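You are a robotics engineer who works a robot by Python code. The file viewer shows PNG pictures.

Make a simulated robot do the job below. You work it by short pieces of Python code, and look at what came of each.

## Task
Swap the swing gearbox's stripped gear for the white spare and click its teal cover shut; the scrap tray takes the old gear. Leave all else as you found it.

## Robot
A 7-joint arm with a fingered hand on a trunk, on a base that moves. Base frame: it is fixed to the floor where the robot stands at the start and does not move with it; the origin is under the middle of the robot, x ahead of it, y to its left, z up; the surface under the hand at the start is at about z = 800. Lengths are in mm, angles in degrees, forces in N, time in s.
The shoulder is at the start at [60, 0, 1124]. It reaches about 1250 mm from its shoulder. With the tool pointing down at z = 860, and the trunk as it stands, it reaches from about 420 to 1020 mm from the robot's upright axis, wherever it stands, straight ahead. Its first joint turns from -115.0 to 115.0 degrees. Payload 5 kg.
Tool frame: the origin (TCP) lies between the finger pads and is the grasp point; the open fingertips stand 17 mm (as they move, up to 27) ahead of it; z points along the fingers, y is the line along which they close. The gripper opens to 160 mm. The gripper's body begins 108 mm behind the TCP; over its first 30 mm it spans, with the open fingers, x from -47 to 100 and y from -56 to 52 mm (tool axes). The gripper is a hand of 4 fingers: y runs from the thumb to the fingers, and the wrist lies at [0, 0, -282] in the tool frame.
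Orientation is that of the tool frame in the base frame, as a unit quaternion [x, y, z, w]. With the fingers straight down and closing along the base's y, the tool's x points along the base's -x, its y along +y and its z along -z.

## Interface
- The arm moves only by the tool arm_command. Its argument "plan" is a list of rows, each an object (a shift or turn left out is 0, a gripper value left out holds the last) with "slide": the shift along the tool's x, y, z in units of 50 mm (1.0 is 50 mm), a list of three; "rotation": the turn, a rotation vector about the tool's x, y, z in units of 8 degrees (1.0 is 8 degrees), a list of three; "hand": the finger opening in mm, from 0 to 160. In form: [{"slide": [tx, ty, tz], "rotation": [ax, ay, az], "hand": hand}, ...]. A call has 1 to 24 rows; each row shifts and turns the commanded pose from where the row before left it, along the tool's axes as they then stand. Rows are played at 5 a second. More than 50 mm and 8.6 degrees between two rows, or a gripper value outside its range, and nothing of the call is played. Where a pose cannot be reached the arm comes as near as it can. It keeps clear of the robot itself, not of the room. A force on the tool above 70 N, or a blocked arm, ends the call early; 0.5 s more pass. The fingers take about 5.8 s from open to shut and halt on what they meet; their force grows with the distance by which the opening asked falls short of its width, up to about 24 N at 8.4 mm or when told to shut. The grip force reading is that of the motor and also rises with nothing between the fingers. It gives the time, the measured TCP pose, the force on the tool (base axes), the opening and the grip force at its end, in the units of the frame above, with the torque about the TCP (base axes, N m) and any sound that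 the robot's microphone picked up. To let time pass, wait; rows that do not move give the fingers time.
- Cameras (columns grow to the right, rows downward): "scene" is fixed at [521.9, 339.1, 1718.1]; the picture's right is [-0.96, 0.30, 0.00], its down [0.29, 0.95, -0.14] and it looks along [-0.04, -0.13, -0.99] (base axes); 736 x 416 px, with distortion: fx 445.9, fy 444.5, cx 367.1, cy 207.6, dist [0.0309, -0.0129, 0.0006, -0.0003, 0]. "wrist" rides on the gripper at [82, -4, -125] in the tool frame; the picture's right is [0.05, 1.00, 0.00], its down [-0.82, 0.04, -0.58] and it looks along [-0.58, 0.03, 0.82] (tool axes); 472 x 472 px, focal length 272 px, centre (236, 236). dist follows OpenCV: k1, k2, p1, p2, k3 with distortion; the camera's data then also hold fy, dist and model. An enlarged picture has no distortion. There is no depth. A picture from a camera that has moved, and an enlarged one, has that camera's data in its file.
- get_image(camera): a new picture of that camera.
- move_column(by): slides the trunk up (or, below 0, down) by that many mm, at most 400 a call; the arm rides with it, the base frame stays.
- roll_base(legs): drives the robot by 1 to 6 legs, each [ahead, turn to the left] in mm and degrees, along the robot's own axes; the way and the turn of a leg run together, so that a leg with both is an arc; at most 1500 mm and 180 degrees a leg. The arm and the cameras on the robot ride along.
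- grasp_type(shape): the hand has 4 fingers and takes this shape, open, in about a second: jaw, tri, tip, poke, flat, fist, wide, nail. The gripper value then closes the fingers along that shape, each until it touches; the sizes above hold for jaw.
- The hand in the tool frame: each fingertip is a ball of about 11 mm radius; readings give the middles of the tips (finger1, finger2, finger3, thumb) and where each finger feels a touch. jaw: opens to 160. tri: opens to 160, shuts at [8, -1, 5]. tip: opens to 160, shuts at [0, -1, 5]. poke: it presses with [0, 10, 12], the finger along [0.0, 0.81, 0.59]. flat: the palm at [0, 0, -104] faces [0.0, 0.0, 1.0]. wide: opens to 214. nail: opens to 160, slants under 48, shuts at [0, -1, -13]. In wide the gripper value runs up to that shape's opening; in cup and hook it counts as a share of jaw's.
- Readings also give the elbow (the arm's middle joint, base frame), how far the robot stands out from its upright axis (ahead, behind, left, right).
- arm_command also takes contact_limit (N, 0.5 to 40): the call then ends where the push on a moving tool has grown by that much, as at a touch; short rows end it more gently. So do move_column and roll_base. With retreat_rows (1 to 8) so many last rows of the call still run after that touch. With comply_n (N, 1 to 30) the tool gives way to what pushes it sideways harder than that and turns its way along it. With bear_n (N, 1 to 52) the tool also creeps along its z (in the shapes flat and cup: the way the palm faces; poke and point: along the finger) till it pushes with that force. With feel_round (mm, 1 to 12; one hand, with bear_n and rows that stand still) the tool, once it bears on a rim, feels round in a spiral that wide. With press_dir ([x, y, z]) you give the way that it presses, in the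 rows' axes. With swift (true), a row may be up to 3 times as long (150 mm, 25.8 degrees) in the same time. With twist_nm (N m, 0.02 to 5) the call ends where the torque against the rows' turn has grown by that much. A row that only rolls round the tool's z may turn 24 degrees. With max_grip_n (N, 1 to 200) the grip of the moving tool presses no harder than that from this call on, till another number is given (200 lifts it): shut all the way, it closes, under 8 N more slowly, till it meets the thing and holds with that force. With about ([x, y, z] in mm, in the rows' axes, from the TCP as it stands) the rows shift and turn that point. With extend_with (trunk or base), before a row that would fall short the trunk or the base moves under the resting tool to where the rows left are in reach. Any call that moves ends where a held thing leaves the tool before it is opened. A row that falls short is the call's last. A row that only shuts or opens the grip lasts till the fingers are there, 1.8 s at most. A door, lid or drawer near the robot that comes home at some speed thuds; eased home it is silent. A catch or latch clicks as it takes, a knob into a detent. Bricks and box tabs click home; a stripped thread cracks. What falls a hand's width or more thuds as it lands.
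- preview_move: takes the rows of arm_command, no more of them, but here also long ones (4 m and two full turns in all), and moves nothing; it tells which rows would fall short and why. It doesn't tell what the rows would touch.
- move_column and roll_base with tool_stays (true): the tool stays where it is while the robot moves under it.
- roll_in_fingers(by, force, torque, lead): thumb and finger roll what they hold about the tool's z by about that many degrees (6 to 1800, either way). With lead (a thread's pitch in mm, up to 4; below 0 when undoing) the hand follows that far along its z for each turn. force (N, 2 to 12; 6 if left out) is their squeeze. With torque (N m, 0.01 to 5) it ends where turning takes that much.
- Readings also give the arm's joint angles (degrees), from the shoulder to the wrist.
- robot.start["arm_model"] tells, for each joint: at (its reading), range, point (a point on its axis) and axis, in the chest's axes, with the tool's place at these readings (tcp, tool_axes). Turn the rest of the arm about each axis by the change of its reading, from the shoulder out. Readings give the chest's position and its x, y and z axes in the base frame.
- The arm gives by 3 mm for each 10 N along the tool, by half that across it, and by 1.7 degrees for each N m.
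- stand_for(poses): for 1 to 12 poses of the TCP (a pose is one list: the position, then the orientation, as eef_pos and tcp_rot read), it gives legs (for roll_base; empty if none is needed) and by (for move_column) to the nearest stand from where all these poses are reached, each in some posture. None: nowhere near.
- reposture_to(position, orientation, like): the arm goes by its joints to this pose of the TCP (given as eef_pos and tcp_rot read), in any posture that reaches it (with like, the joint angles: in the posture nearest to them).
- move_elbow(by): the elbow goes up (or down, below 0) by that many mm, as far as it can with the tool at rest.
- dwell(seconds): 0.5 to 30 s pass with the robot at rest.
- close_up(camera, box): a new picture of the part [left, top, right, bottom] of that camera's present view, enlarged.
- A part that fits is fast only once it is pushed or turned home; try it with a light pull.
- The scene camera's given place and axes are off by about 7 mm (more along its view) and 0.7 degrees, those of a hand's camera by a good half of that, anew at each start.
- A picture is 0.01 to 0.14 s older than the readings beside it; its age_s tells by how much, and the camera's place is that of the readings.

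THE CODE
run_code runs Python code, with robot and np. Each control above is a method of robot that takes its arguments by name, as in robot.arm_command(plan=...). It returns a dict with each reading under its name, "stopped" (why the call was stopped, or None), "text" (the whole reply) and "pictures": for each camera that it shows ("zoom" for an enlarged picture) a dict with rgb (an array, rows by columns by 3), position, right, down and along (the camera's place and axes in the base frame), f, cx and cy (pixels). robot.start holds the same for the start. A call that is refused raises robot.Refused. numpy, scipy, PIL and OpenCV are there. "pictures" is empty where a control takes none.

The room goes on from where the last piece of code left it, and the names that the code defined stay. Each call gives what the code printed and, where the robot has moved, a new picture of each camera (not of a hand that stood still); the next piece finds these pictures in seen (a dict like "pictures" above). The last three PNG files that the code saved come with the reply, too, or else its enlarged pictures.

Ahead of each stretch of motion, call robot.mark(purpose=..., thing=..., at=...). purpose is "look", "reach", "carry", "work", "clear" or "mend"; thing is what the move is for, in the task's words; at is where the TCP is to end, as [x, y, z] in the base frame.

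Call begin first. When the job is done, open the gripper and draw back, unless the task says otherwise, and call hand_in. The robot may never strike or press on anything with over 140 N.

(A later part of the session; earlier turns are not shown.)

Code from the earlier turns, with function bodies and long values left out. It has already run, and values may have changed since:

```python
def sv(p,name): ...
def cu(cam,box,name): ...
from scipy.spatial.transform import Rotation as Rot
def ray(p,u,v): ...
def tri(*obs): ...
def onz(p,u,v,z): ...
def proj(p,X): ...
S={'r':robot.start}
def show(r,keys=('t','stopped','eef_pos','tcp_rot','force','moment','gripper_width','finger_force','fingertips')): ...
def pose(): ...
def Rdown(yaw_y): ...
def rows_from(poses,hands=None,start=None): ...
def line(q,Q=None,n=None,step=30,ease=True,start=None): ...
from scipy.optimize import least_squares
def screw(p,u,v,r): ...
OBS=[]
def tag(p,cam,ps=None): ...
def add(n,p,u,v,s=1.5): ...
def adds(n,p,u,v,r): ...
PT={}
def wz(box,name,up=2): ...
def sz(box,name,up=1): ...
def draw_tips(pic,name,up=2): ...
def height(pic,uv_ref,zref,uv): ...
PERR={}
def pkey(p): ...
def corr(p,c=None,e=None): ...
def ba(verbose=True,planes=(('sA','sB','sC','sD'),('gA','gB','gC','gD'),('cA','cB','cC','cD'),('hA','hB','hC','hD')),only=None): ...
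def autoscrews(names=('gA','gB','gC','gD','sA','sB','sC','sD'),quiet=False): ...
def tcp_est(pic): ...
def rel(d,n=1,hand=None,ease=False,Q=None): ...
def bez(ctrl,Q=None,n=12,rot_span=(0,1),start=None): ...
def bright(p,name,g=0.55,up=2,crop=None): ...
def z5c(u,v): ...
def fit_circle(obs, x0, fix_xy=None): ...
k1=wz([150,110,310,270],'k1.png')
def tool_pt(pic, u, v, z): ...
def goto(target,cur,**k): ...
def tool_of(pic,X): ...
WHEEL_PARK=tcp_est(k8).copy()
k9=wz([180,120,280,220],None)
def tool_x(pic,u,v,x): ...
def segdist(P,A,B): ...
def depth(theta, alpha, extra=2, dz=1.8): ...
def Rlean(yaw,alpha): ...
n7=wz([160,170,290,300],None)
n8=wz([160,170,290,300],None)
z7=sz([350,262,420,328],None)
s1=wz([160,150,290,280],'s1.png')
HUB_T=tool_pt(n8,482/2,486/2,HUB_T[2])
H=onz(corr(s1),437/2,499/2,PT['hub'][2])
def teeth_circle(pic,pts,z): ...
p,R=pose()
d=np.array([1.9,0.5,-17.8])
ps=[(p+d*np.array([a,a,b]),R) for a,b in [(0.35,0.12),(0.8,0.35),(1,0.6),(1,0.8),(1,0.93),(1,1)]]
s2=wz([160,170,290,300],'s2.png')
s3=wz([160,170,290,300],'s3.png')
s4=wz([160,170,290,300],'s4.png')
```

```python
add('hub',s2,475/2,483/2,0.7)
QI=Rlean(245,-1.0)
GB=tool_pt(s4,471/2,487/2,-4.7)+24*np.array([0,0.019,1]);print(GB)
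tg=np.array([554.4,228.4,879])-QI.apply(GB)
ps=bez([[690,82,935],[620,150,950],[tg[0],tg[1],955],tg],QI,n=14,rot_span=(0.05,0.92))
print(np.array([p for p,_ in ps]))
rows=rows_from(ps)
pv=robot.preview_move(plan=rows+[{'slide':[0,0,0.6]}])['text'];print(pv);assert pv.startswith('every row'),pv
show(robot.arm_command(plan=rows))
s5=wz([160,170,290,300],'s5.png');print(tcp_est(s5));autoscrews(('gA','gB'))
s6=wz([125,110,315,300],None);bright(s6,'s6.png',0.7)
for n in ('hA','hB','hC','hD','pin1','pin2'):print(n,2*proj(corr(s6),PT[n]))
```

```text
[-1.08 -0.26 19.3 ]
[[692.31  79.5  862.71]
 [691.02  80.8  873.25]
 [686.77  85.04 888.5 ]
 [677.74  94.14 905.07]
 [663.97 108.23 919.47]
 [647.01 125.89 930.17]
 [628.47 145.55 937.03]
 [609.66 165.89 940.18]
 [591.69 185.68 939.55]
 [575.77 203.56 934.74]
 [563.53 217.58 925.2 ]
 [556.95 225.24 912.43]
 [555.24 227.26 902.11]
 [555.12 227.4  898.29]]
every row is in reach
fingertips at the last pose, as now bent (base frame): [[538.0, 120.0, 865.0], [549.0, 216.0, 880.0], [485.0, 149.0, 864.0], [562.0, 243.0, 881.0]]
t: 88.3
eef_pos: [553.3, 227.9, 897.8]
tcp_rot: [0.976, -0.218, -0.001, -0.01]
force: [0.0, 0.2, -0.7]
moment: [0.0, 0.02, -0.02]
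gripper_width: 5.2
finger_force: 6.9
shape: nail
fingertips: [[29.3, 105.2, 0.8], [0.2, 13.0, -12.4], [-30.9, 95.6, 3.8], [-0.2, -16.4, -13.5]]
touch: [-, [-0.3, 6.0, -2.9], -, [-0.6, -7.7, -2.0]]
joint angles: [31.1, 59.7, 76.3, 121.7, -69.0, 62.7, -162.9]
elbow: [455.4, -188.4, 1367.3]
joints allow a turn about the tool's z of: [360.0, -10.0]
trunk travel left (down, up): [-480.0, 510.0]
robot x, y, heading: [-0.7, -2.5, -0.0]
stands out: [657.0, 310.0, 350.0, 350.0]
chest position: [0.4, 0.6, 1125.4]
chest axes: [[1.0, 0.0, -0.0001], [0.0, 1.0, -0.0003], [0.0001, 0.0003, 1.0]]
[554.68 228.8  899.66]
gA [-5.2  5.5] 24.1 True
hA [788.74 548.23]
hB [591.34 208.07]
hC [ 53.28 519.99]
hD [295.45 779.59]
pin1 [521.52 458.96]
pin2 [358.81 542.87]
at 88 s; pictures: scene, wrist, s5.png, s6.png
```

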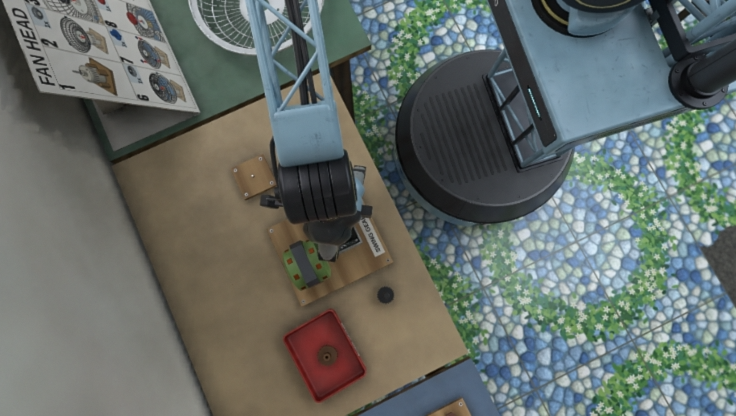

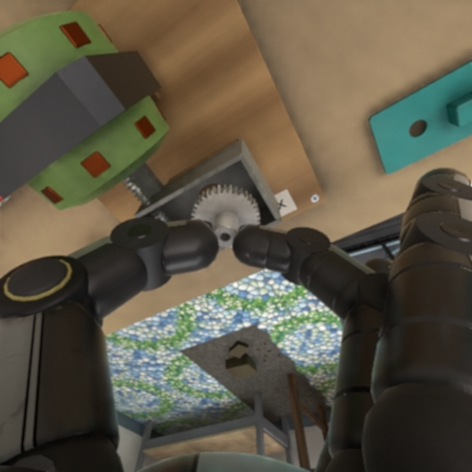

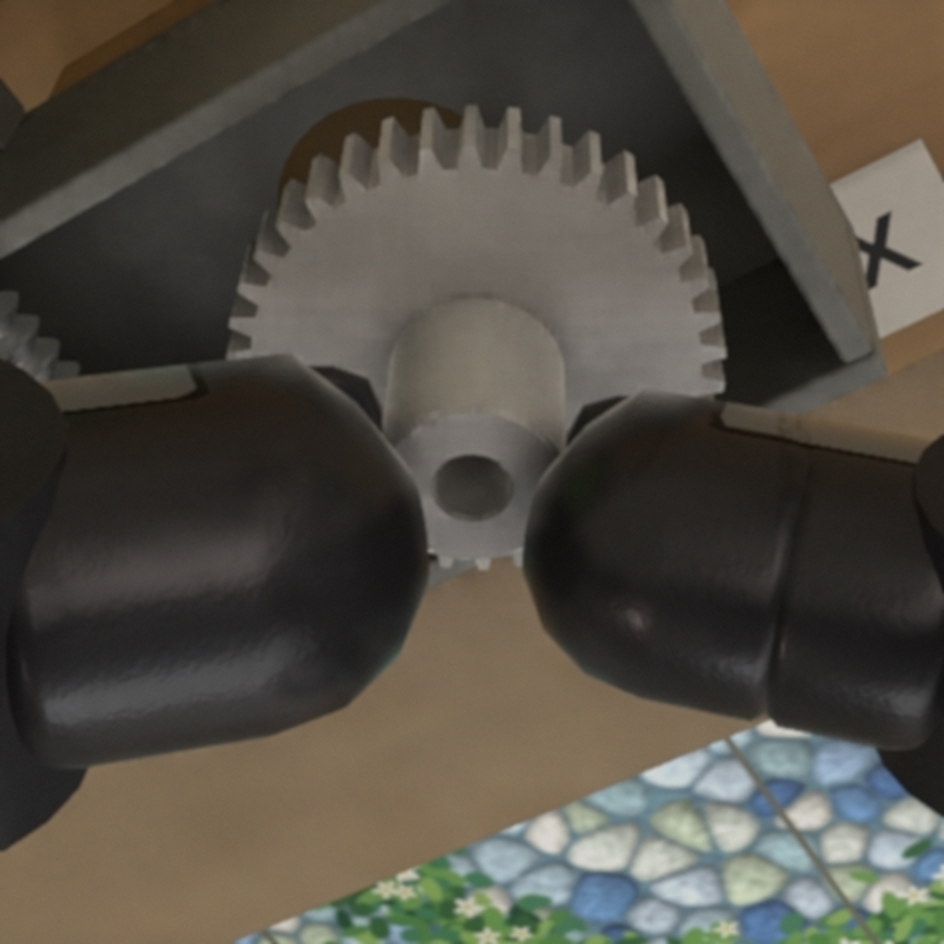

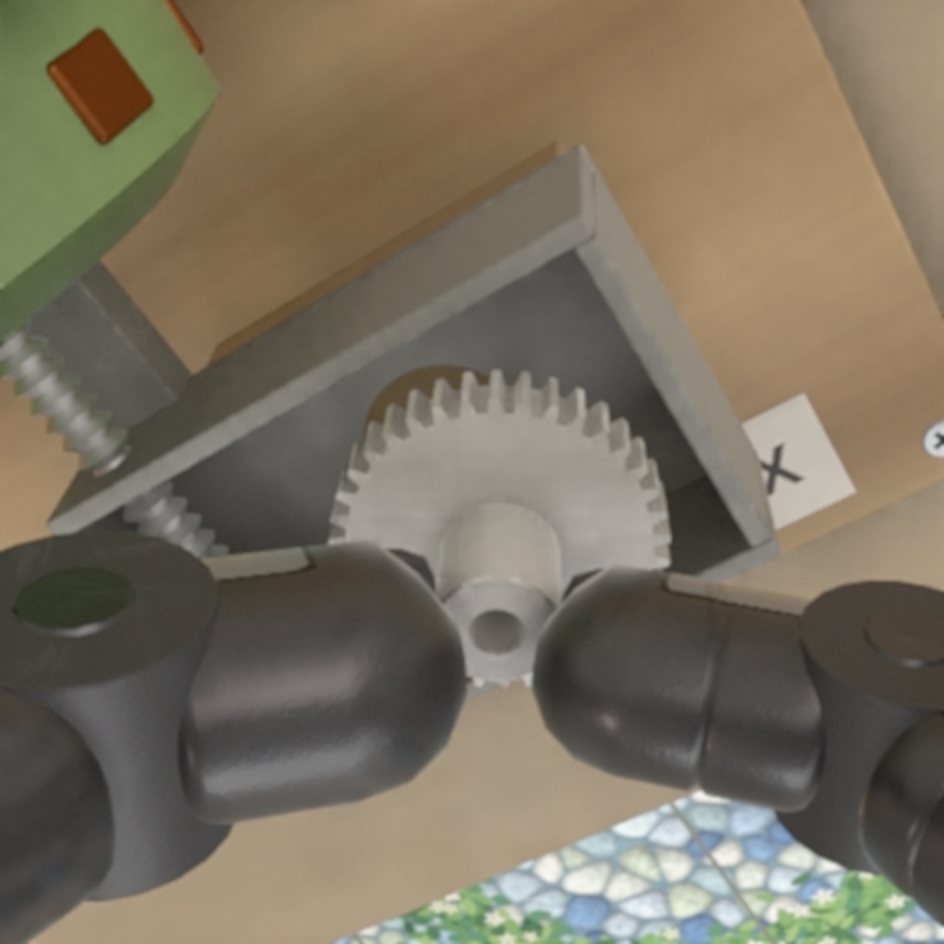

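```python
add('hA',s6,779/2,551/2,1);add('hB',s6,586/2,214/2,1);add('hC',s6,48/2,523/2,1);add('hA',s5,887/2,372/2,1)
ba(only=('old','pin1','pin2','hub','hA','hB','hC'))
def fit_gear(pic,top,bot,hub,x0,dims=None,tilt=True,zfix=None):
    c=corr(pic)
    def res(x):
        H=x[:3].copy();ax=np.array([x[3],x[4],1.]) if tilt else np.array([0,0,1.]);ax/=np.linalg.norm(ax)
        r,h1,h2=x[5:8] if dims is None else dims
        out=list((proj(c,H)-np.array(hub)/2)/6.5*2)
        for pts,h in ((top,h1),(bot,h2)):
            C=H-ax*h
            for u,v in pts:
                o,d=ray(c,u/2,v/2);P=o+d*((C-o)@ax)/(d@ax);out.append(np.linalg.norm(P-C)-r)
        if zfix is not None:out.append((H[2]-zfix)*5)
        return out+list(1e-3*(x-x0))
    s=least_squares(res,np.array(x0,float));return s.x,s.fun[:-8]
g2=fit_gear(s2,[(215,330),(711,343),(452,147),(496,150),(323,186),(622,194),(434,567),(472,567),(509,563),(546,554),(397,561),(236,271),(697,287)],[(452,104),(496,106),(330,140),(611,147),(370,121),(575,128),(270,188),(666,203)],(475,483),[692,80,835,0,0,20,15,24],tilt=False,zfix=PT['hub'][2]);print(g2)
DIMS=g2[0][5:8]
g5=fit_gear(s5,[(228,323),(725,352),(470,148),(513,151),(342,185),(641,200),(446,568),(484,570),(520,566),(251,267),(712,296)],[(471,105),(515,108),(350,135),(629,153),(388,118),(595,132),(290,181),(683,207)],(473,487),[554,228,904,0,0,20,15,24],dims=DIMS);print(g5)
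x=g5[0];B=x[:3]-DIMS[2]*np.array([x[3],x[4],1]);print('tilt',np.degrees(x[3:5]),'bottom',B,'pin',PT['pin1'],'tcp',tcp_est(s5),tcp_est(s5)+pose()[1].apply(GB))
```

```text
cost 43.146417281400616 118
{'wrist': array([ 3.84, -3.01,  0.07, -0.08,  0.31,  0.33]), 'scene': array([-5.68,  1.41, 14.44,  0.27, -0.15,  0.09])} [0.4  0.49 0.74 0.06 0.1  0.08 2.17 2.52 1.91 0.17 0.15 0.11]
tips [ 5.09  0.32 -5.04 -0.44]
[array([ 0.02,  0.56,  0.04, -0.04, -0.01,  0.  ]), array([ 1.8 , -0.1 , -0.05,  0.04, -0.04,  0.06]), array([-0.43,  0.11, -0.11, -0.01,  0.04, -0.05]), array([ 0.49,  0.66,  0.17, -0.02, -0.06, -0.  ]), array([-0.25, -0.25, -0.13,  0.02,  0.02, -0.04]), array([-0.46, -0.  ,  0.08, -0.01, -0.02,  0.05]), array([ 0.65,  0.15,  0.34, -0.03, -0.03,  0.  ]), array([ 0.12, -0.16, -0.18,  0.05,  0.04, -0.03]), array([-0.88, -0.34, -0.29,  0.01,  0.03,  0.04]), array([ 0.13,  0.07,  0.08,  0.01, -0.02, -0.  ]), array([ 0.16, -0.67, -0.07,  0.04,  0.02, -0.04]), array([ 0.59, -0.09, -0.39,  0.  , -0.  ,  0.03]), array([-0.29,  0.76,  0.11, -0.02, -0.02, -0.02]), array([-0.67, -0.3 ,  0.24, -0.06,  0.03,  0.02]), array([ 0.  , -0.03, -0.15,  0.  ,  0.  , -0.  ]), array([-0.08, -0.08, -0.13,  0.02,  0.01,  0.01]), array([-0.21, -0.09,  0.52, -0.02,  0.01, -0.  ])]
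hA [532.26 200.07 873.58] [0.28 0.29 0.84] [[-0.2, 0.2], [-0.6, 0.2], [-0.3, 0.7], [0.8, 1.5], [1.2, 0.8], [0.5, -0.1]]
hB [583.37 207.49 873.72] [0.27 0.28 0.85] [[0.4, -0.3], [-0.5, 0.5], [0.9, -1.3], [-2.1, -0.2], [-0.5, -0.2]]
hC [571.76 286.49 873.88] [0.32 0.36 0.86] [[-0.5, 0.2], [0.8, -1.0], [-1.1, -0.6], [0.1, 0.3]]
hub [692.41  80.06 834.95] [0.33 0.36 0.88] [[-0.1, 0.2], [-0.2, -0.2], [0.1, -0.8], [-0.2, 0.2], [0.1, -0.1]]
old [554.19 228.41 872.82] [0.27 0.27 0.84] [[-0.5, -0.1], [-0.0, 0.0], [0.1, 0.9], [0.1, 0.6], [0.2, -0.2], [0.1, 0.5], [0.4, -1.0], [-0.0, -0.6], [0.3, 0.2]]
pin1 [554.24 228.53 867.46] [0.3  0.31 1.09] [[-0.0, 0.0], [0.0, -0.0]]
pin2 [550.43 254.19 867.15] [0.3  0.31 0.91] [[0.2, -0.1], [-0.4, 0.1], [0.0, 0.3], [0.3, -0.2], [0.0, 0.2]]
(array([692.45,  80.09, 834.95,  -0.  ,  -0.  ,  19.78,  15.33,  22.79]), array([-0.07,  0.01,  0.19,  0.08, -0.01, -0.19, -0.  , -0.1 , -0.01,
       -0.05, -0.01,  0.03, -0.09,  0.19, -0.08,  0.02, -0.  , -0.08,
        0.13, -0.05,  0.01, -0.04,  0.08,  0.  ]))
(array([554.81, 228.98, 905.24,  -0.01,  -0.03,  20.  ,  15.  ,  24.  ]), array([ 0.07,  0.04,  0.14,  0.01,  0.02, -0.  , -0.36,  0.18,  0.03,
        0.05, -0.07, -0.04, -0.06, -0.  , -0.  ,  0.01,  0.  ,  0.07,
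        0.05, -0.03,  0.01]))
tilt [-0.55 -1.53] bottom [555.03 229.59 882.46] pin [554.24 228.53 867.46] tcp [554.84 228.13 899.59] [554.02 229.21 880.31]
at 88 s; pictures: none, as the robot has not moved
```

```python
G5=([(228,323),(725,352),(470,148),(513,151),(342,185),(641,200),(446,568),(484,570),(520,566),(251,267),(712,296)],[(471,105),(515,108),(350,135),(629,153),(388,118),(595,132),(290,181),(683,207)],(473,487))
x=fit_gear(s5,*G5,[554,228,904,0,0,20,15,24],dims=DIMS,zfix=904.6)[0];B=x[:3]-23.3*np.array([x[3],x[4],1]);print(np.degrees(x[3:5]),B)
GB=tool_of(s5,B);print(GB)
PIN1=np.array([554.22,228.48,867.3])
Q=Rot.from_rotvec(np.radians([-1.0,0.3,0]))*pose()[1]
tg=PIN1+[0,0,3]-Q.apply(GB)
show(robot.arm_command(plan=goto(tg,tcp_est(s5),n=4,ease=True,Q=Q),contact_limit=2))
s7=wz([125,110,315,300],None);bright(s7,'s7.png',0.7);autoscrews(('gA',))
for n in ('hA','hB','hC'):print(n,2*proj(corr(s7),PT[n]))
```

```text
[-0.4  -1.54] [554.69 229.76 881.31]
[-0.71 -1.06 18.31]
t: 89.4
eef_pos: [554.8, 226.4, 887.6]
tcp_rot: [0.976, -0.218, 0.003, -0.005]
force: [0.5, 1.0, -1.0]
moment: [0.02, 0.0, -0.01]
gripper_width: 5.2
finger_force: 7.1
shape: nail
fingertips: [[29.3, 105.2, 0.8], [0.2, 13.0, -12.4], [-30.2, 95.2, 4.5], [-0.2, -16.4, -13.5]]
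touch: [-, [-0.9, 5.9, -2.4], -, [-1.3, -8.5, -2.5]]
joint angles: [30.3, 60.4, 75.4, 121.8, -70.5, 63.1, -161.8]
elbow: [461.5, -186.5, 1363.7]
joints allow a turn about the tool's z of: [360.0, -10.0]
trunk travel left (down, up): [-480.0, 510.0]
robot x, y, heading: [-0.7, -2.5, -0.0]
stands out: [657.0, 310.0, 350.0, 350.0]
chest position: [-0.2, -0.2, 1125.7]
chest axes: [[1.0, 0.0, -0.0001], [0.0, 1.0, 0.0], [0.0001, 0.0, 1.0]]
gA [1.9 8.1] 24.7 True
hA [777.02 597.61]
hB [567.84 246.21]
hC [  2.97 572.76]
at 89 s; pictures: scene, wrist, s7.png
```

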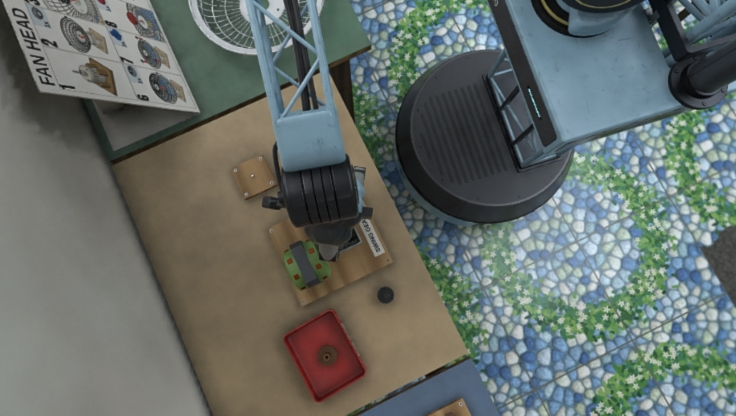

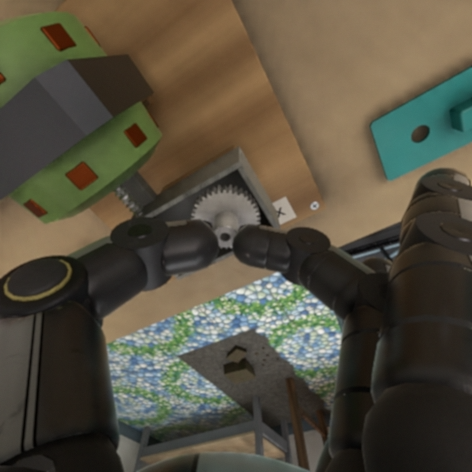

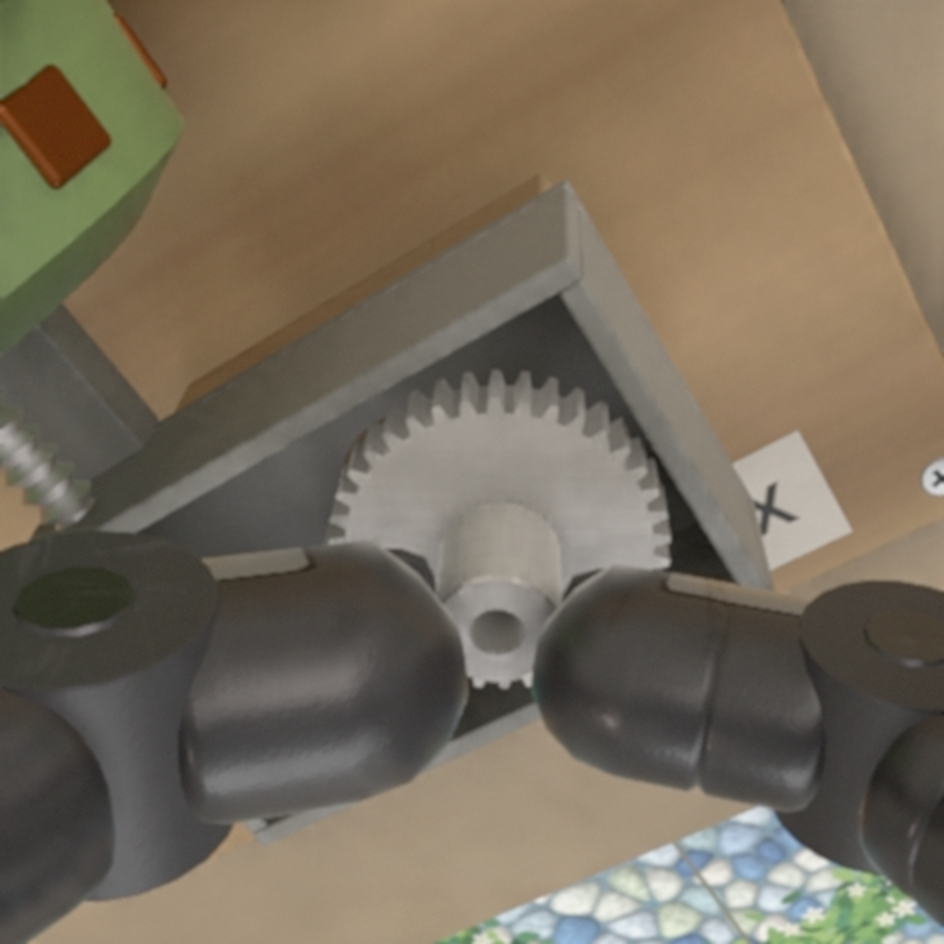

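```python
add('hB',s7,569/2,256/2,1);add('hD',s7,267/2,843/2,1.2)
def locate(pic):
    k=pkey(pic);ob=[o for o in OBS if o[1]['cam']=='wrist' and pkey(o[1])==k]
    def res(e):
        r=[]
        for n,p,u,v,s in ob:r+=list((proj(corr(p,e=e),PT[n])-(u,v))/s)
        return r+list(e[:3]/0.9)+list(e[3:]/0.08)
    s=least_squares(res,np.zeros(6));PERR[k]=s.x;print('pose err',s.x,'res',s.fun[:-6]);return tcp_est(pic)
p=locate(s7);print(p,p+pose()[1].apply(GB),PIN1)
```

```text
pose err [ 0.9  -0.18 -0.2   0.04 -0.03 -0.02] res [-0.29 -0.53  0.7   0.1  -0.51  0.77]
[555.08 226.88 888.56] [555.04 228.3  870.26] [554.22 228.48 867.3 ]
at 89 s; pictures: none, as the robot has not moved
```

```python
p,R=pose();d=np.array([-0.8,0.2,0])
ps=[(p+d+[0,0,-z],R) for z in (1.2,2.6,4,5.5,7,9,11,13,15,16.5,18,19.5,21)]
show(robot.arm_command(plan=rows_from(ps),contact_limit=2))
s8=wz([125,110,315,300],None);bright(s8,'s8.png',0.7);autoscrews(('gA',));print(tcp_est(s8))
```

```text
t: 92.5
eef_pos: [553.9, 226.8, 868.5]
tcp_rot: [0.976, -0.218, 0.003, -0.004]
force: [0.1, 0.0, 0.8]
moment: [-0.04, 0.01, -0.01]
gripper_width: 5.2
finger_force: 6.8
shape: nail
fingertips: [[29.3, 105.2, 0.8], [0.2, 12.5, -12.1], [-30.2, 95.2, 4.5], [-1.0, -15.6, -13.9]]
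touch: [-, [0.3, 8.6, -2.3], -, [-0.8, -8.1, -1.3]]
joint angles: [29.3, 61.3, 73.4, 122.0, -72.3, 61.8, -160.8]
elbow: [466.7, -183.9, 1355.3]
joints allow a turn about the tool's z of: [360.0, -10.0]
trunk travel left (down, up): [-480.0, 510.0]
robot x, y, heading: [-0.7, -2.5, -0.0]
stands out: [656.0, 310.0, 350.0, 350.0]
chest position: [-0.2, -0.1, 1125.7]
chest axes: [[1.0, 0.0, -0.0001], [0.0, 1.0, -0.0001], [0.0001, 0.0001, 1.0]]
stopped in row 13: the force on the tool changed by as much as was asked; the commanded pose now lies on the row's line, as far along as the tool got
gA [ 1.2 -3.8] 26.6 True
[554.23 227.42 868.84]
at 92 s; pictures: scene, wrist, s8.png
```

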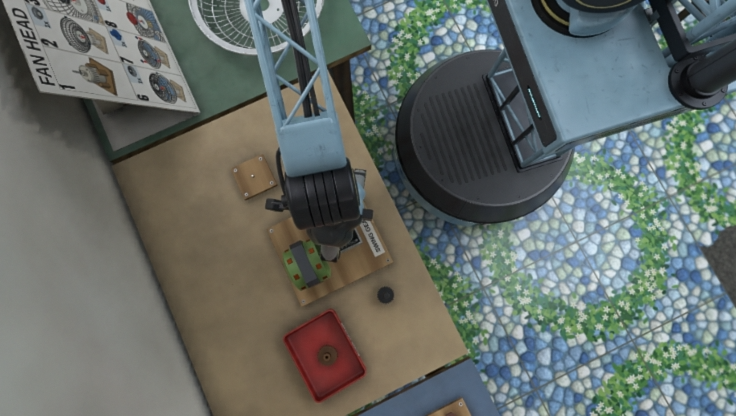

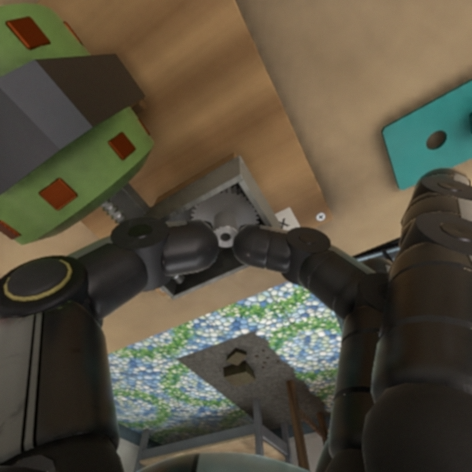

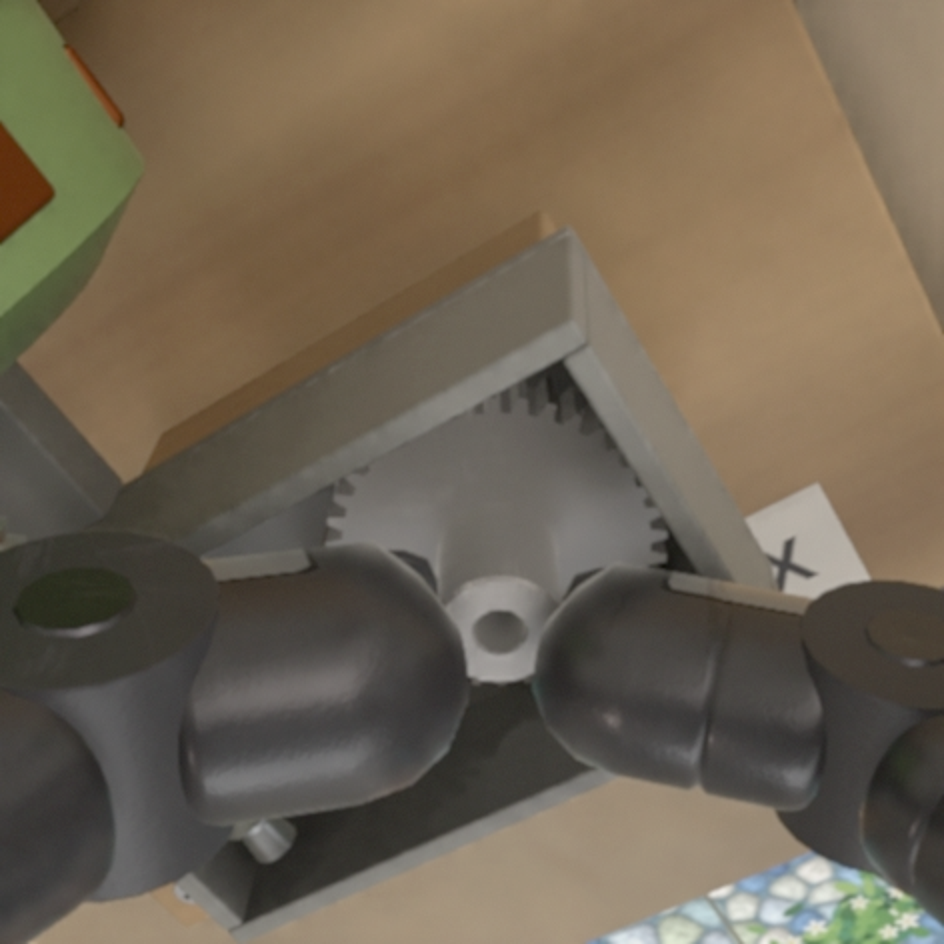

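```python
robot.mark(purpose='clear',thing='white spare gear',at=[553,232,948])
show(robot.arm_command(plan=rel([0,0,0.7],n=1,hand=12)+[{'hand':12}]))
s9=wz([160,170,290,300],None);bright(s9,'s9.png',0.7,up=1)
assert S['r']['finger_force']<3
p,R=pose()
ps=bez([p+[0,0,40],p+[0,0,70],[548,245,948]],Rdown(225),n=7,rot_span=(0.3,1))
show(robot.arm_command(plan=rows_from(ps,[12,14,19,24,29,34,39])))
s10=wz([160,90,300,230],None);bright(s10,'s10.png',0.7);autoscrews(('gA','gB'));locate(s10)
print(2*proj(corr(s10),PT['old']))
robot.mark(purpose='reach',thing='dark worm wheel',at=[507,388,845])
show(robot.grasp_type(shape='tip'))
```

```text
t: 93.8
eef_pos: [554.6, 227.2, 870.5]
tcp_rot: [0.976, -0.218, 0.003, -0.005]
force: [-0.5, 0.5, -0.9]
moment: [-0.03, 0.02, -0.04]
gripper_width: 11.1
finger_force: 0.0
shape: nail
fingertips: [[29.8, 121.7, -11.8], [-0.2, 15.8, -10.1], [-30.1, 120.6, -11.5], [0.4, -18.4, -14.5]]
joint angles: [29.4, 61.2, 73.5, 122.0, -72.2, 61.8, -160.9]
elbow: [468.1, -181.8, 1355.9]
joints allow a turn about the tool's z of: [360.0, -10.0]
trunk travel left (down, up): [-480.0, 510.0]
robot x, y, heading: [-0.7, -2.5, -0.0]
stands out: [656.0, 310.0, 350.0, 350.0]
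chest position: [-0.2, -0.1, 1125.7]
chest axes: [[1.0, 0.0, -0.0001], [0.0, 1.0, -0.0001], [0.0001, 0.0001, 1.0]]
t: 95.7
eef_pos: [547.1, 246.1, 945.6]
tcp_rot: [0.924, -0.382, 0.0, 0.002]
force: [-0.3, -0.6, -0.3]
moment: [-0.05, -0.01, 0.0]
gripper_width: 34.3
finger_force: 0.1
shape: nail
fingertips: [[30.7, 123.1, -12.6], [0.2, 28.6, -10.9], [-29.1, 122.0, -12.3], [0.1, -30.8, -14.7]]
joint angles: [29.4, 53.9, 78.2, 119.9, -61.5, 64.4, -145.2]
elbow: [438.7, -165.9, 1410.3]
joints allow a turn about the tool's z of: [360.0, -30.0]
trunk travel left (down, up): [-480.0, 510.0]
robot x, y, heading: [-0.7, -2.5, -0.0]
stands out: [634.0, 310.0, 350.0, 350.0]
chest position: [-0.2, -0.0, 1125.5]
chest axes: [[1.0, 0.0, -0.0001], [0.0, 1.0, -0.0002], [0.0001, 0.0002, 1.0]]
gA [1.7 6.4] 23.9 True
pose err [ 0.71 -0.28 -0.27  0.03 -0.01 -0.01] res [-0.05 -0.14]
[537.43 439.17]
t: 96.6
eef_pos: [547.1, 246.0, 945.5]
tcp_rot: [0.925, -0.381, 0.0, 0.002]
force: [0.1, -0.7, -0.1]
moment: [0.0, 0.01, 0.01]
gripper_width: 158.5
finger_force: 0.0
shape: tip
fingertips: [[30.7, 123.1, -12.6], [-0.8, 89.7, 7.2], [-29.1, 122.0, -12.3], [0.0, -87.6, 6.3]]
joint angles: [29.4, 54.0, 78.2, 119.9, -61.5, 64.4, -145.3]
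elbow: [438.7, -165.9, 1410.3]
trunk travel left (down, up): [-480.0, 510.0]
robot x, y, heading: [-0.7, -2.5, -0.0]
stands out: [635.0, 310.0, 350.0, 350.0]
chest position: [-0.2, -0.1, 1125.5]
chest axes: [[1.0, 0.0, -0.0001], [0.0, 1.0, -0.0001], [0.0001, 0.0001, 1.0]]
at 97 s; pictures: scene, wrist, s9.png, s10.png
```

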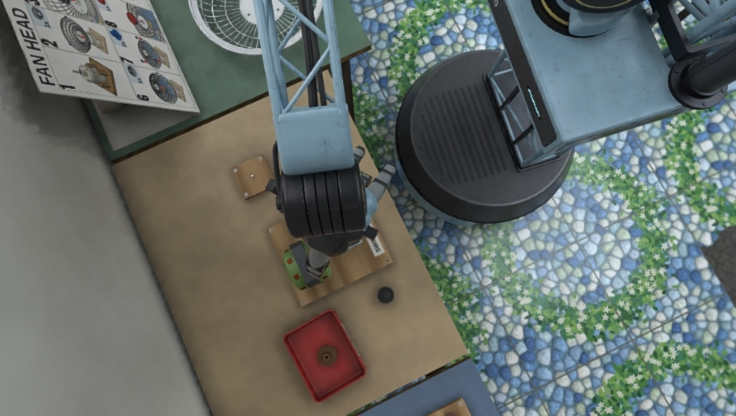

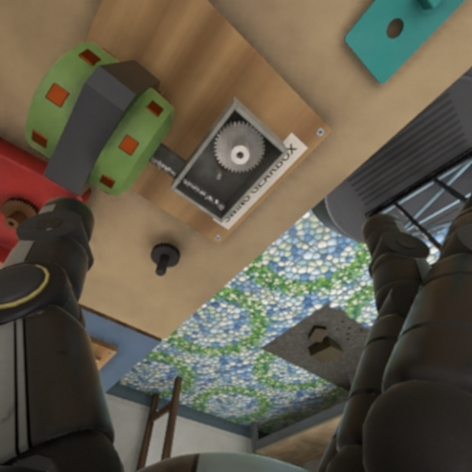

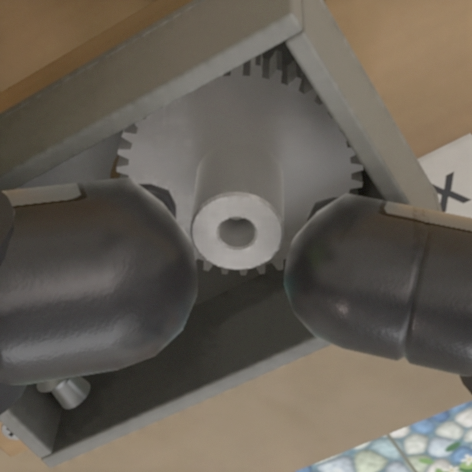

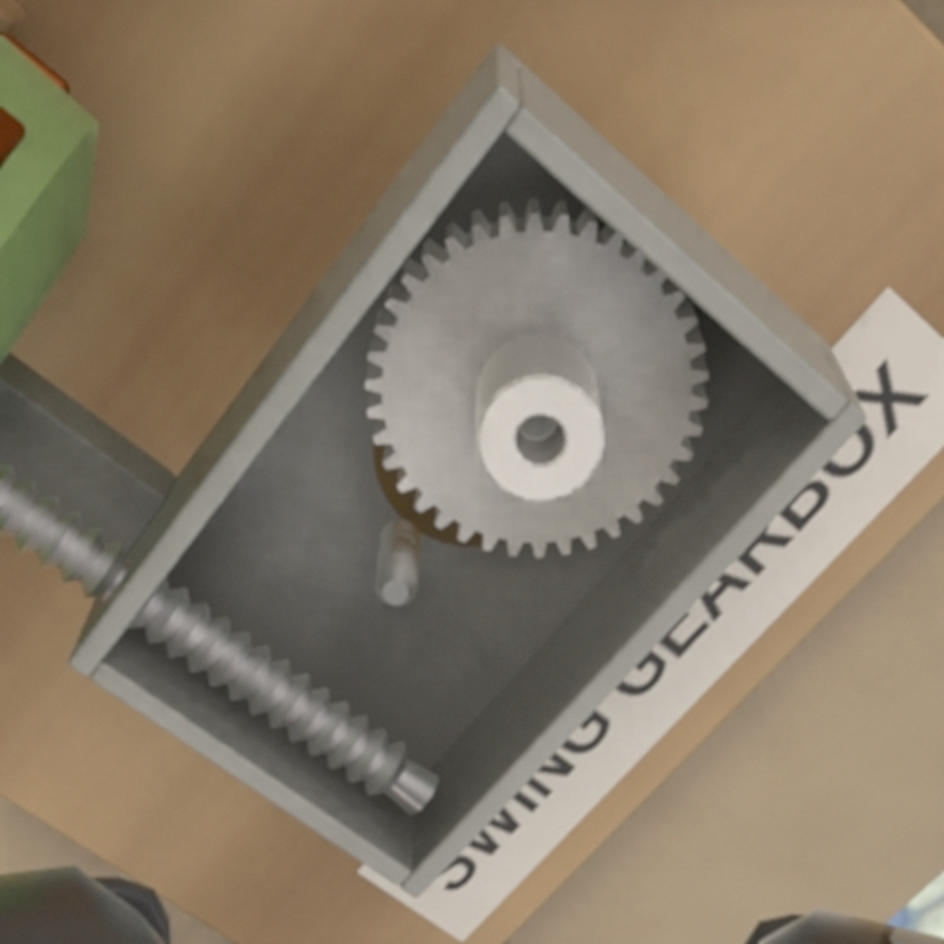

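```python
add('wk',z7,268+321/3,108+313/3,0.8);add('wk',k9,221,317,1)
zt=PT['knob'][2]-49.4
print(onz(corr(z7),268+321/3,108+313/3,zt),onz(corr(k9),221,317,zt),onz(corr(z7),268+310/3,108+301.5/3,819.3),WHEEL_PARK)
QW=Rdown(188.3)
ps=bez([[525,330,955],[507,388,955],[507,388,915],[507,388,868]],QW,n=23,rot_span=(0,0.7))
rows=rows_from(ps,np.linspace(148,21,23))+[{'hand':21}]
pv=robot.preview_move(plan=rows)['text'];print(pv);assert pv.startswith('every row'),pv
show(robot.arm_command(plan=rows))
k11=wz([150,120,310,280],None);bright(k11,'k11.png');print(tcp_est(k11));autoscrews(('gD',))
```

```text
[507.63 386.66 846.63] [507.69 386.1  846.63] [507.74 386.81 819.3 ] [507.28 387.76 844.86]
every row is in reach
fingertips at the last pose, as now bent (base frame): [[389.0, 340.0, 883.0], [419.0, 374.0, 863.0], [382.0, 399.0, 882.0], [594.0, 400.0, 863.0]]
t: 101.9
eef_pos: [504.8, 386.2, 869.9]
tcp_rot: [0.757, -0.653, -0.001, 0.004]
force: [0.4, 0.7, -0.4]
moment: [-0.03, 0.02, -0.02]
gripper_width: 23.2
finger_force: 1.9
shape: tip
fingertips: [[30.3, 120.8, -12.4], [0.2, 21.1, 5.9], [-30.0, 124.7, -15.8], [-0.2, -24.8, 3.8]]
joint angles: [5.3, 54.0, 62.9, 114.4, -61.6, 54.8, -97.6]
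elbow: [477.9, 0.1, 1400.5]
joints allow a turn about the tool's z of: [360.0, -80.0]
trunk travel left (down, up): [-480.0, 510.0]
robot x, y, heading: [-0.7, -2.5, -0.0]
stands out: [588.0, 310.0, 441.0, 350.0]
chest position: [-0.2, -0.0, 1125.2]
chest axes: [[1.0, 0.0, -0.0001], [0.0, 1.0, -0.0002], [0.0001, 0.0002, 1.0]]
[506.26 386.65 870.33]
gD [ 4.6 -1.7] 37.2 True
at 102 s; pictures: scene, wrist, k11.png
```

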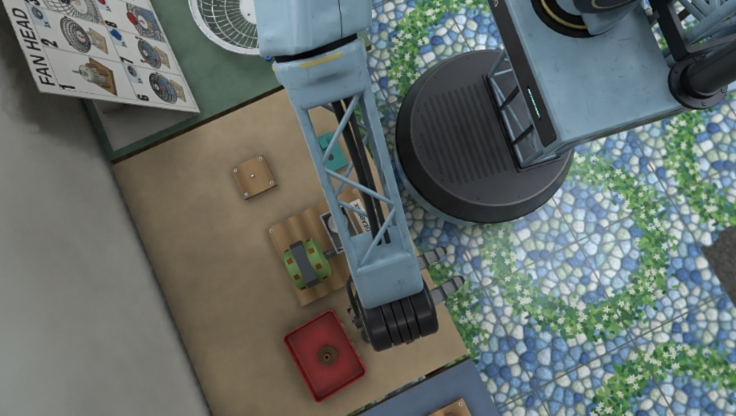

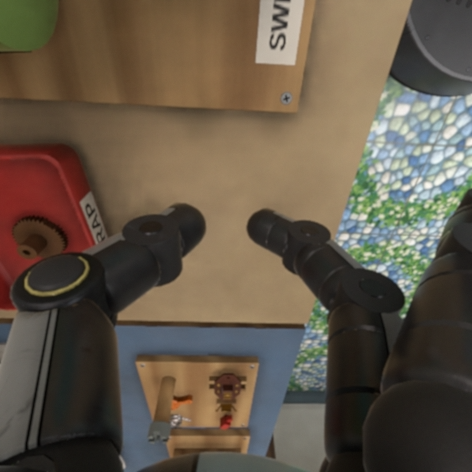

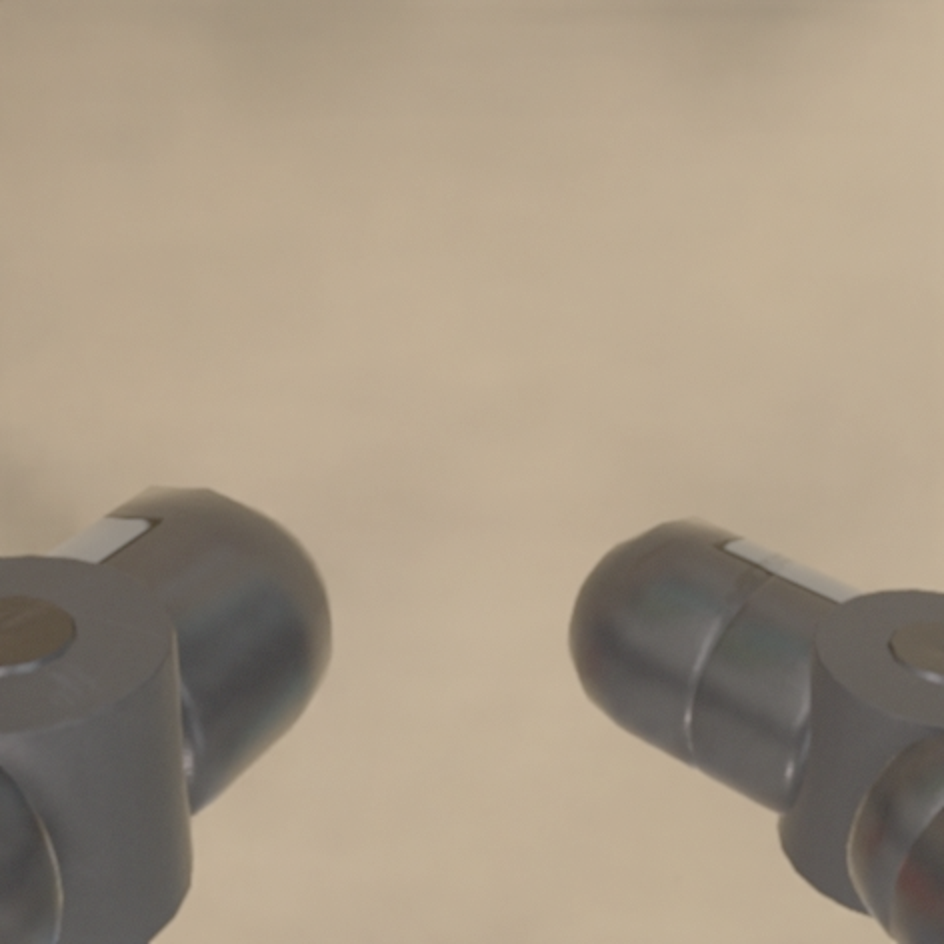

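```python
q1=wz([0,130,210,340],None);bright(q1,'q1.png')
q2=wz([240,130,472,362],None);bright(q2,'q2.png')
q3=sz([280,240,480,400],None);bright(q3,'q3.png',0.7)
```

```text
at 102 s; pictures: q1.png, q2.png, q3.png
```

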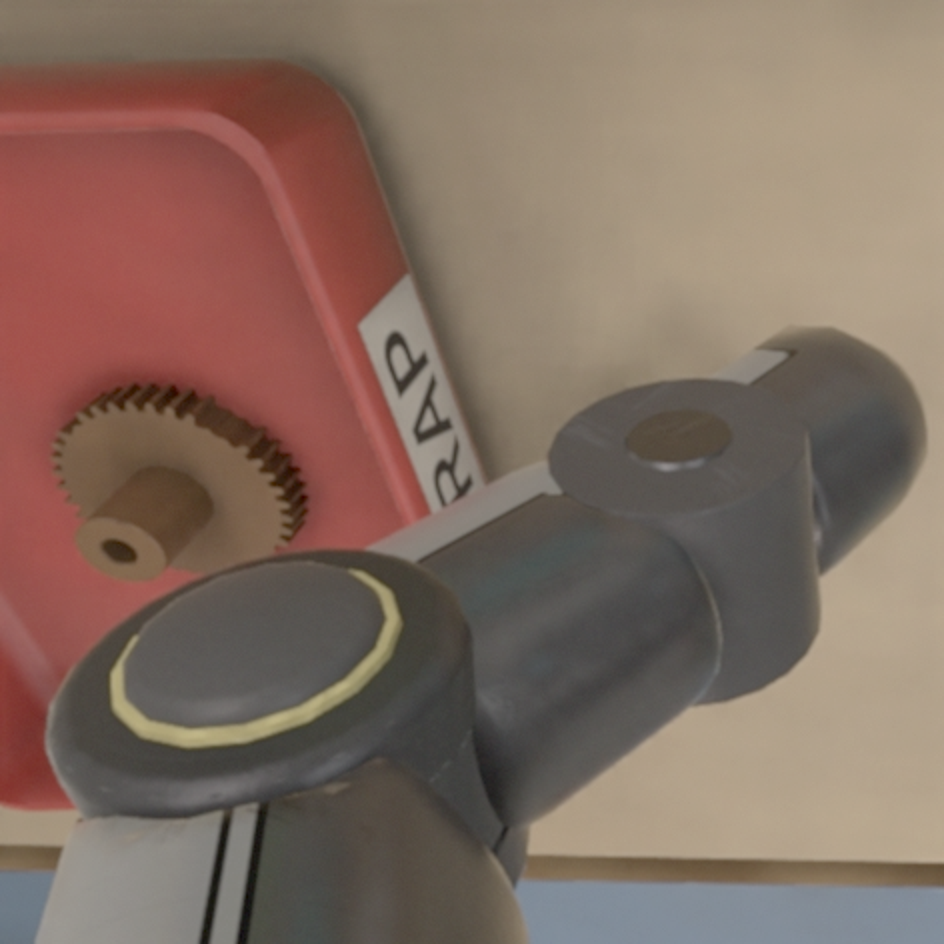

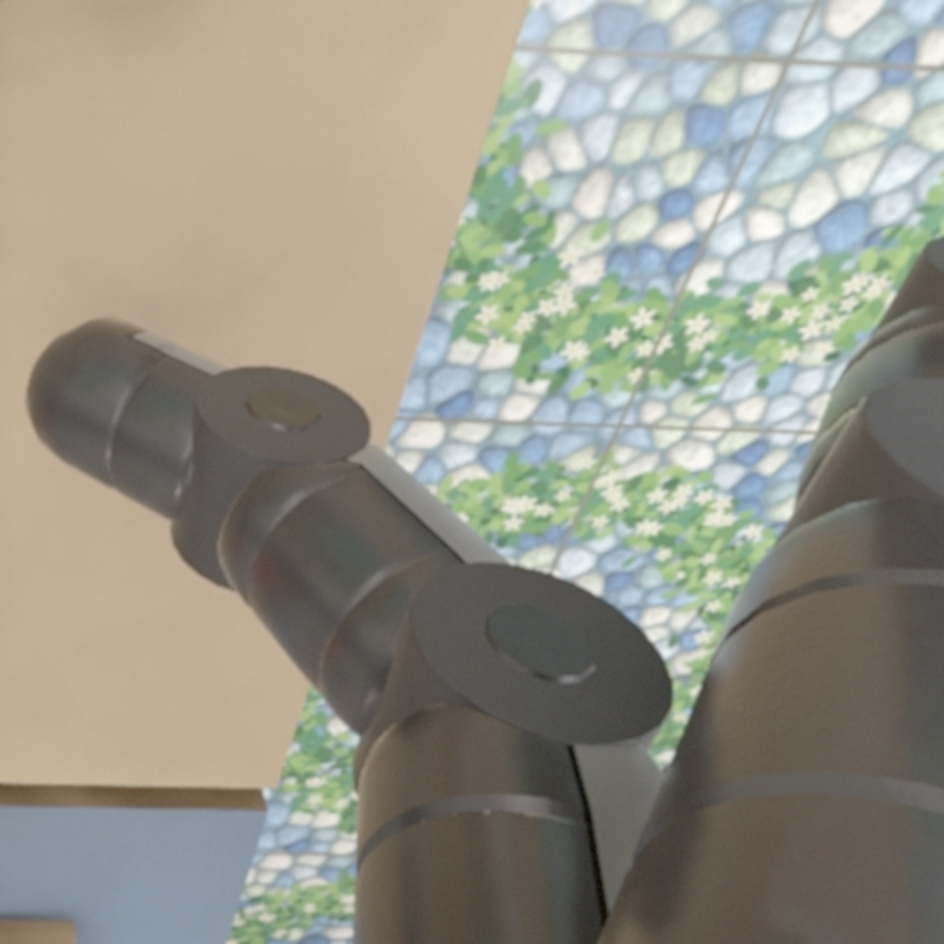

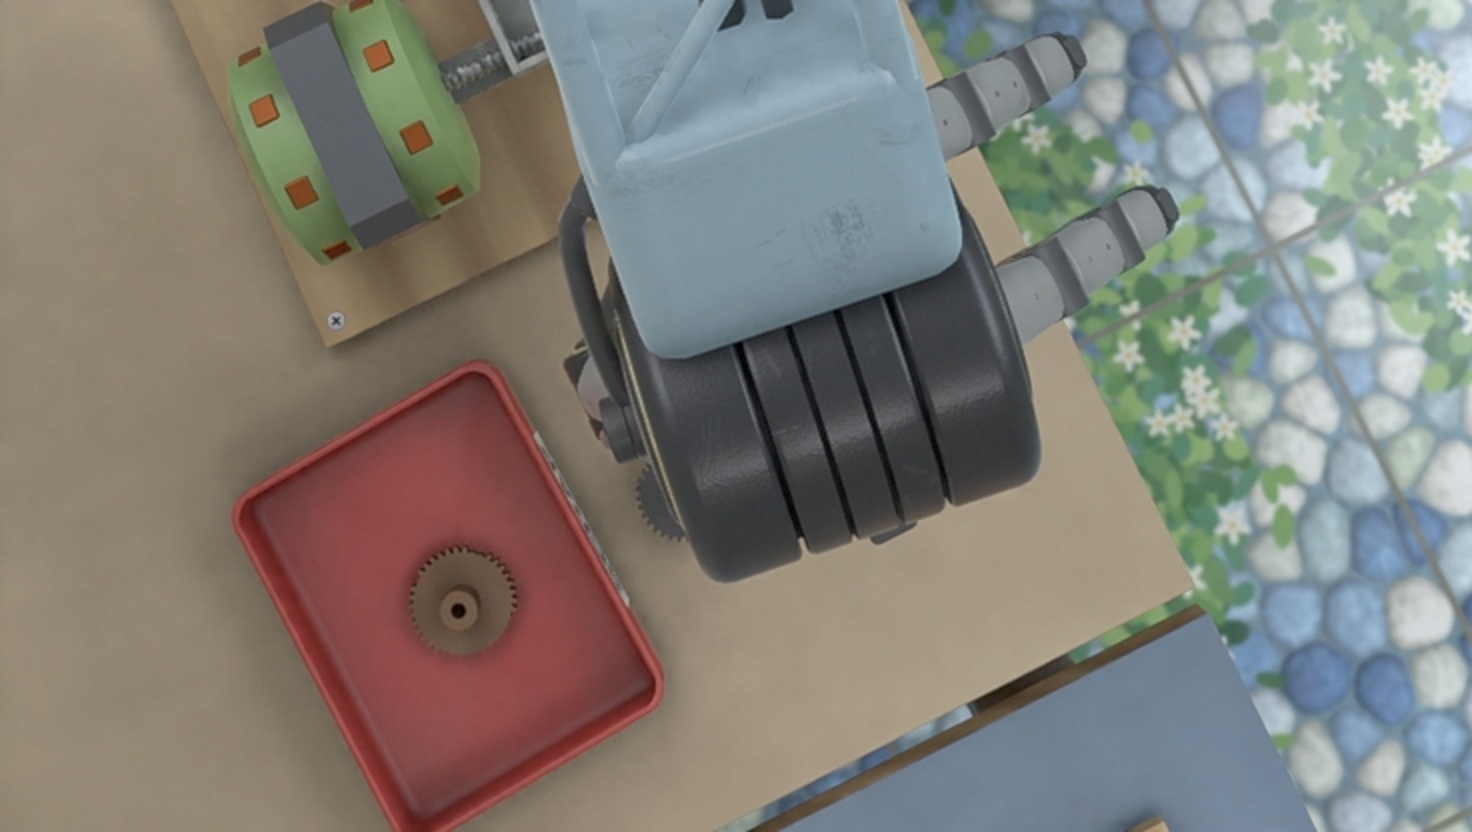

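```python
q4=sz([335,300,405,370],None);bright(q4,'q4.png',0.6,4,(268,108,468,308))
```

```text
at 102 s; pictures: q4.png
```

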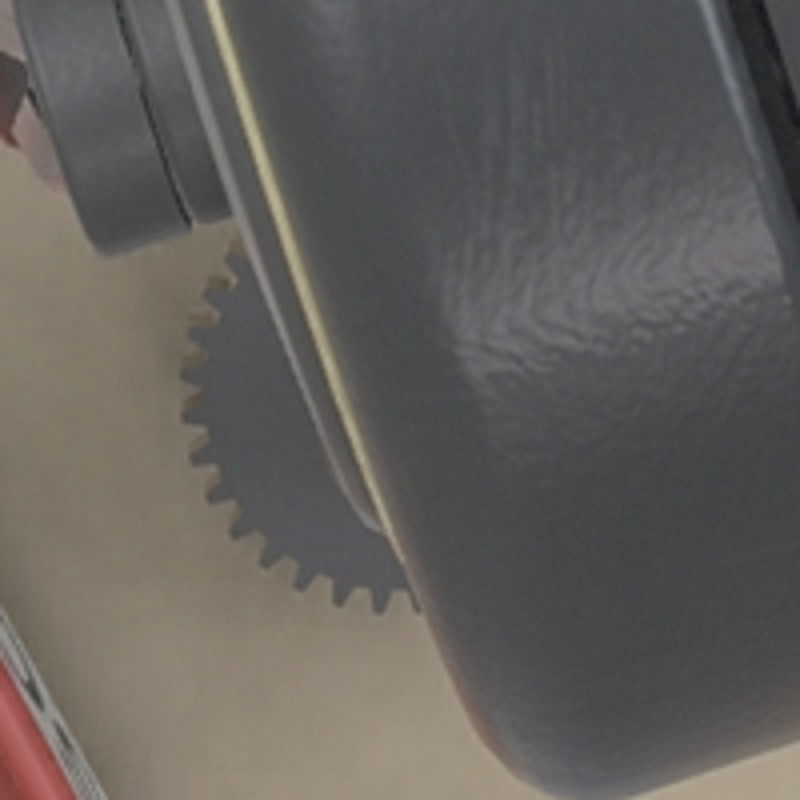

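```python
pts=[(226,259),(203,294),(188,334),(180,376),(181,418),(190,460),(205,498),(230,534),(260,565),(296,587),(337,605),(379,613)]
P=np.array([onz(corr(q4),268+u/4,108+v/4,819.3)[:2] for u,v in pts])
s=least_squares(lambda x:np.linalg.norm(P-x[:2],axis=1)-x[2],[*P.mean(0),17]);print(s.x,s.fun)
W=s.x[:2];assert np.abs(s.fun).max()<0.4 and 16<s.x[2]<19
robot.mark(purpose='reach',thing='dark worm wheel',at=[float(W[0]),float(W[1]),845])
p,R=pose()
ps=bez([p+[5,5,22],[W[0],W[1],898],[W[0],W[1],872]],QW,n=7)
show(robot.arm_command(plan=rows_from(ps)))
k12=wz([150,120,310,280],None);bright(k12,'k12.png');print(tcp_est(k12));autoscrews(('gD',))
```

```text
[559.61 448.94  17.06] [-0.06  0.02  0.    0.05  0.02 -0.01  0.04 -0.04  0.01 -0.12  0.01  0.08]
t: 103.7
eef_pos: [562.7, 449.5, 870.8]
tcp_rot: [0.757, -0.653, 0.001, 0.0]
force: [-0.6, -1.2, -0.1]
moment: [0.0, 0.0, 0.0]
gripper_width: 19.1
finger_force: 0.1
shape: tip
fingertips: [[29.9, 125.5, -15.2], [-0.1, 19.4, 6.9], [-30.0, 124.7, -15.8], [-0.1, -23.4, 4.9]]
joint angles: [-0.8, 58.6, 61.5, 101.7, -60.5, 59.7, -102.2]
elbow: [493.7, 45.9, 1368.0]
joints allow a turn about the tool's z of: [360.0, -70.0]
trunk travel left (down, up): [-480.0, 510.0]
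robot x, y, heading: [-0.7, -2.5, -0.0]
stands out: [641.0, 310.0, 503.0, 350.0]
chest position: [-0.3, -0.0, 1125.9]
chest axes: [[1.0, 0.0, 0.0], [0.0, 1.0, -0.0002], [0.0, 0.0002, 1.0]]
[561.39 449.58 872.57]
at 104 s; pictures: scene, wrist, k12.png
```

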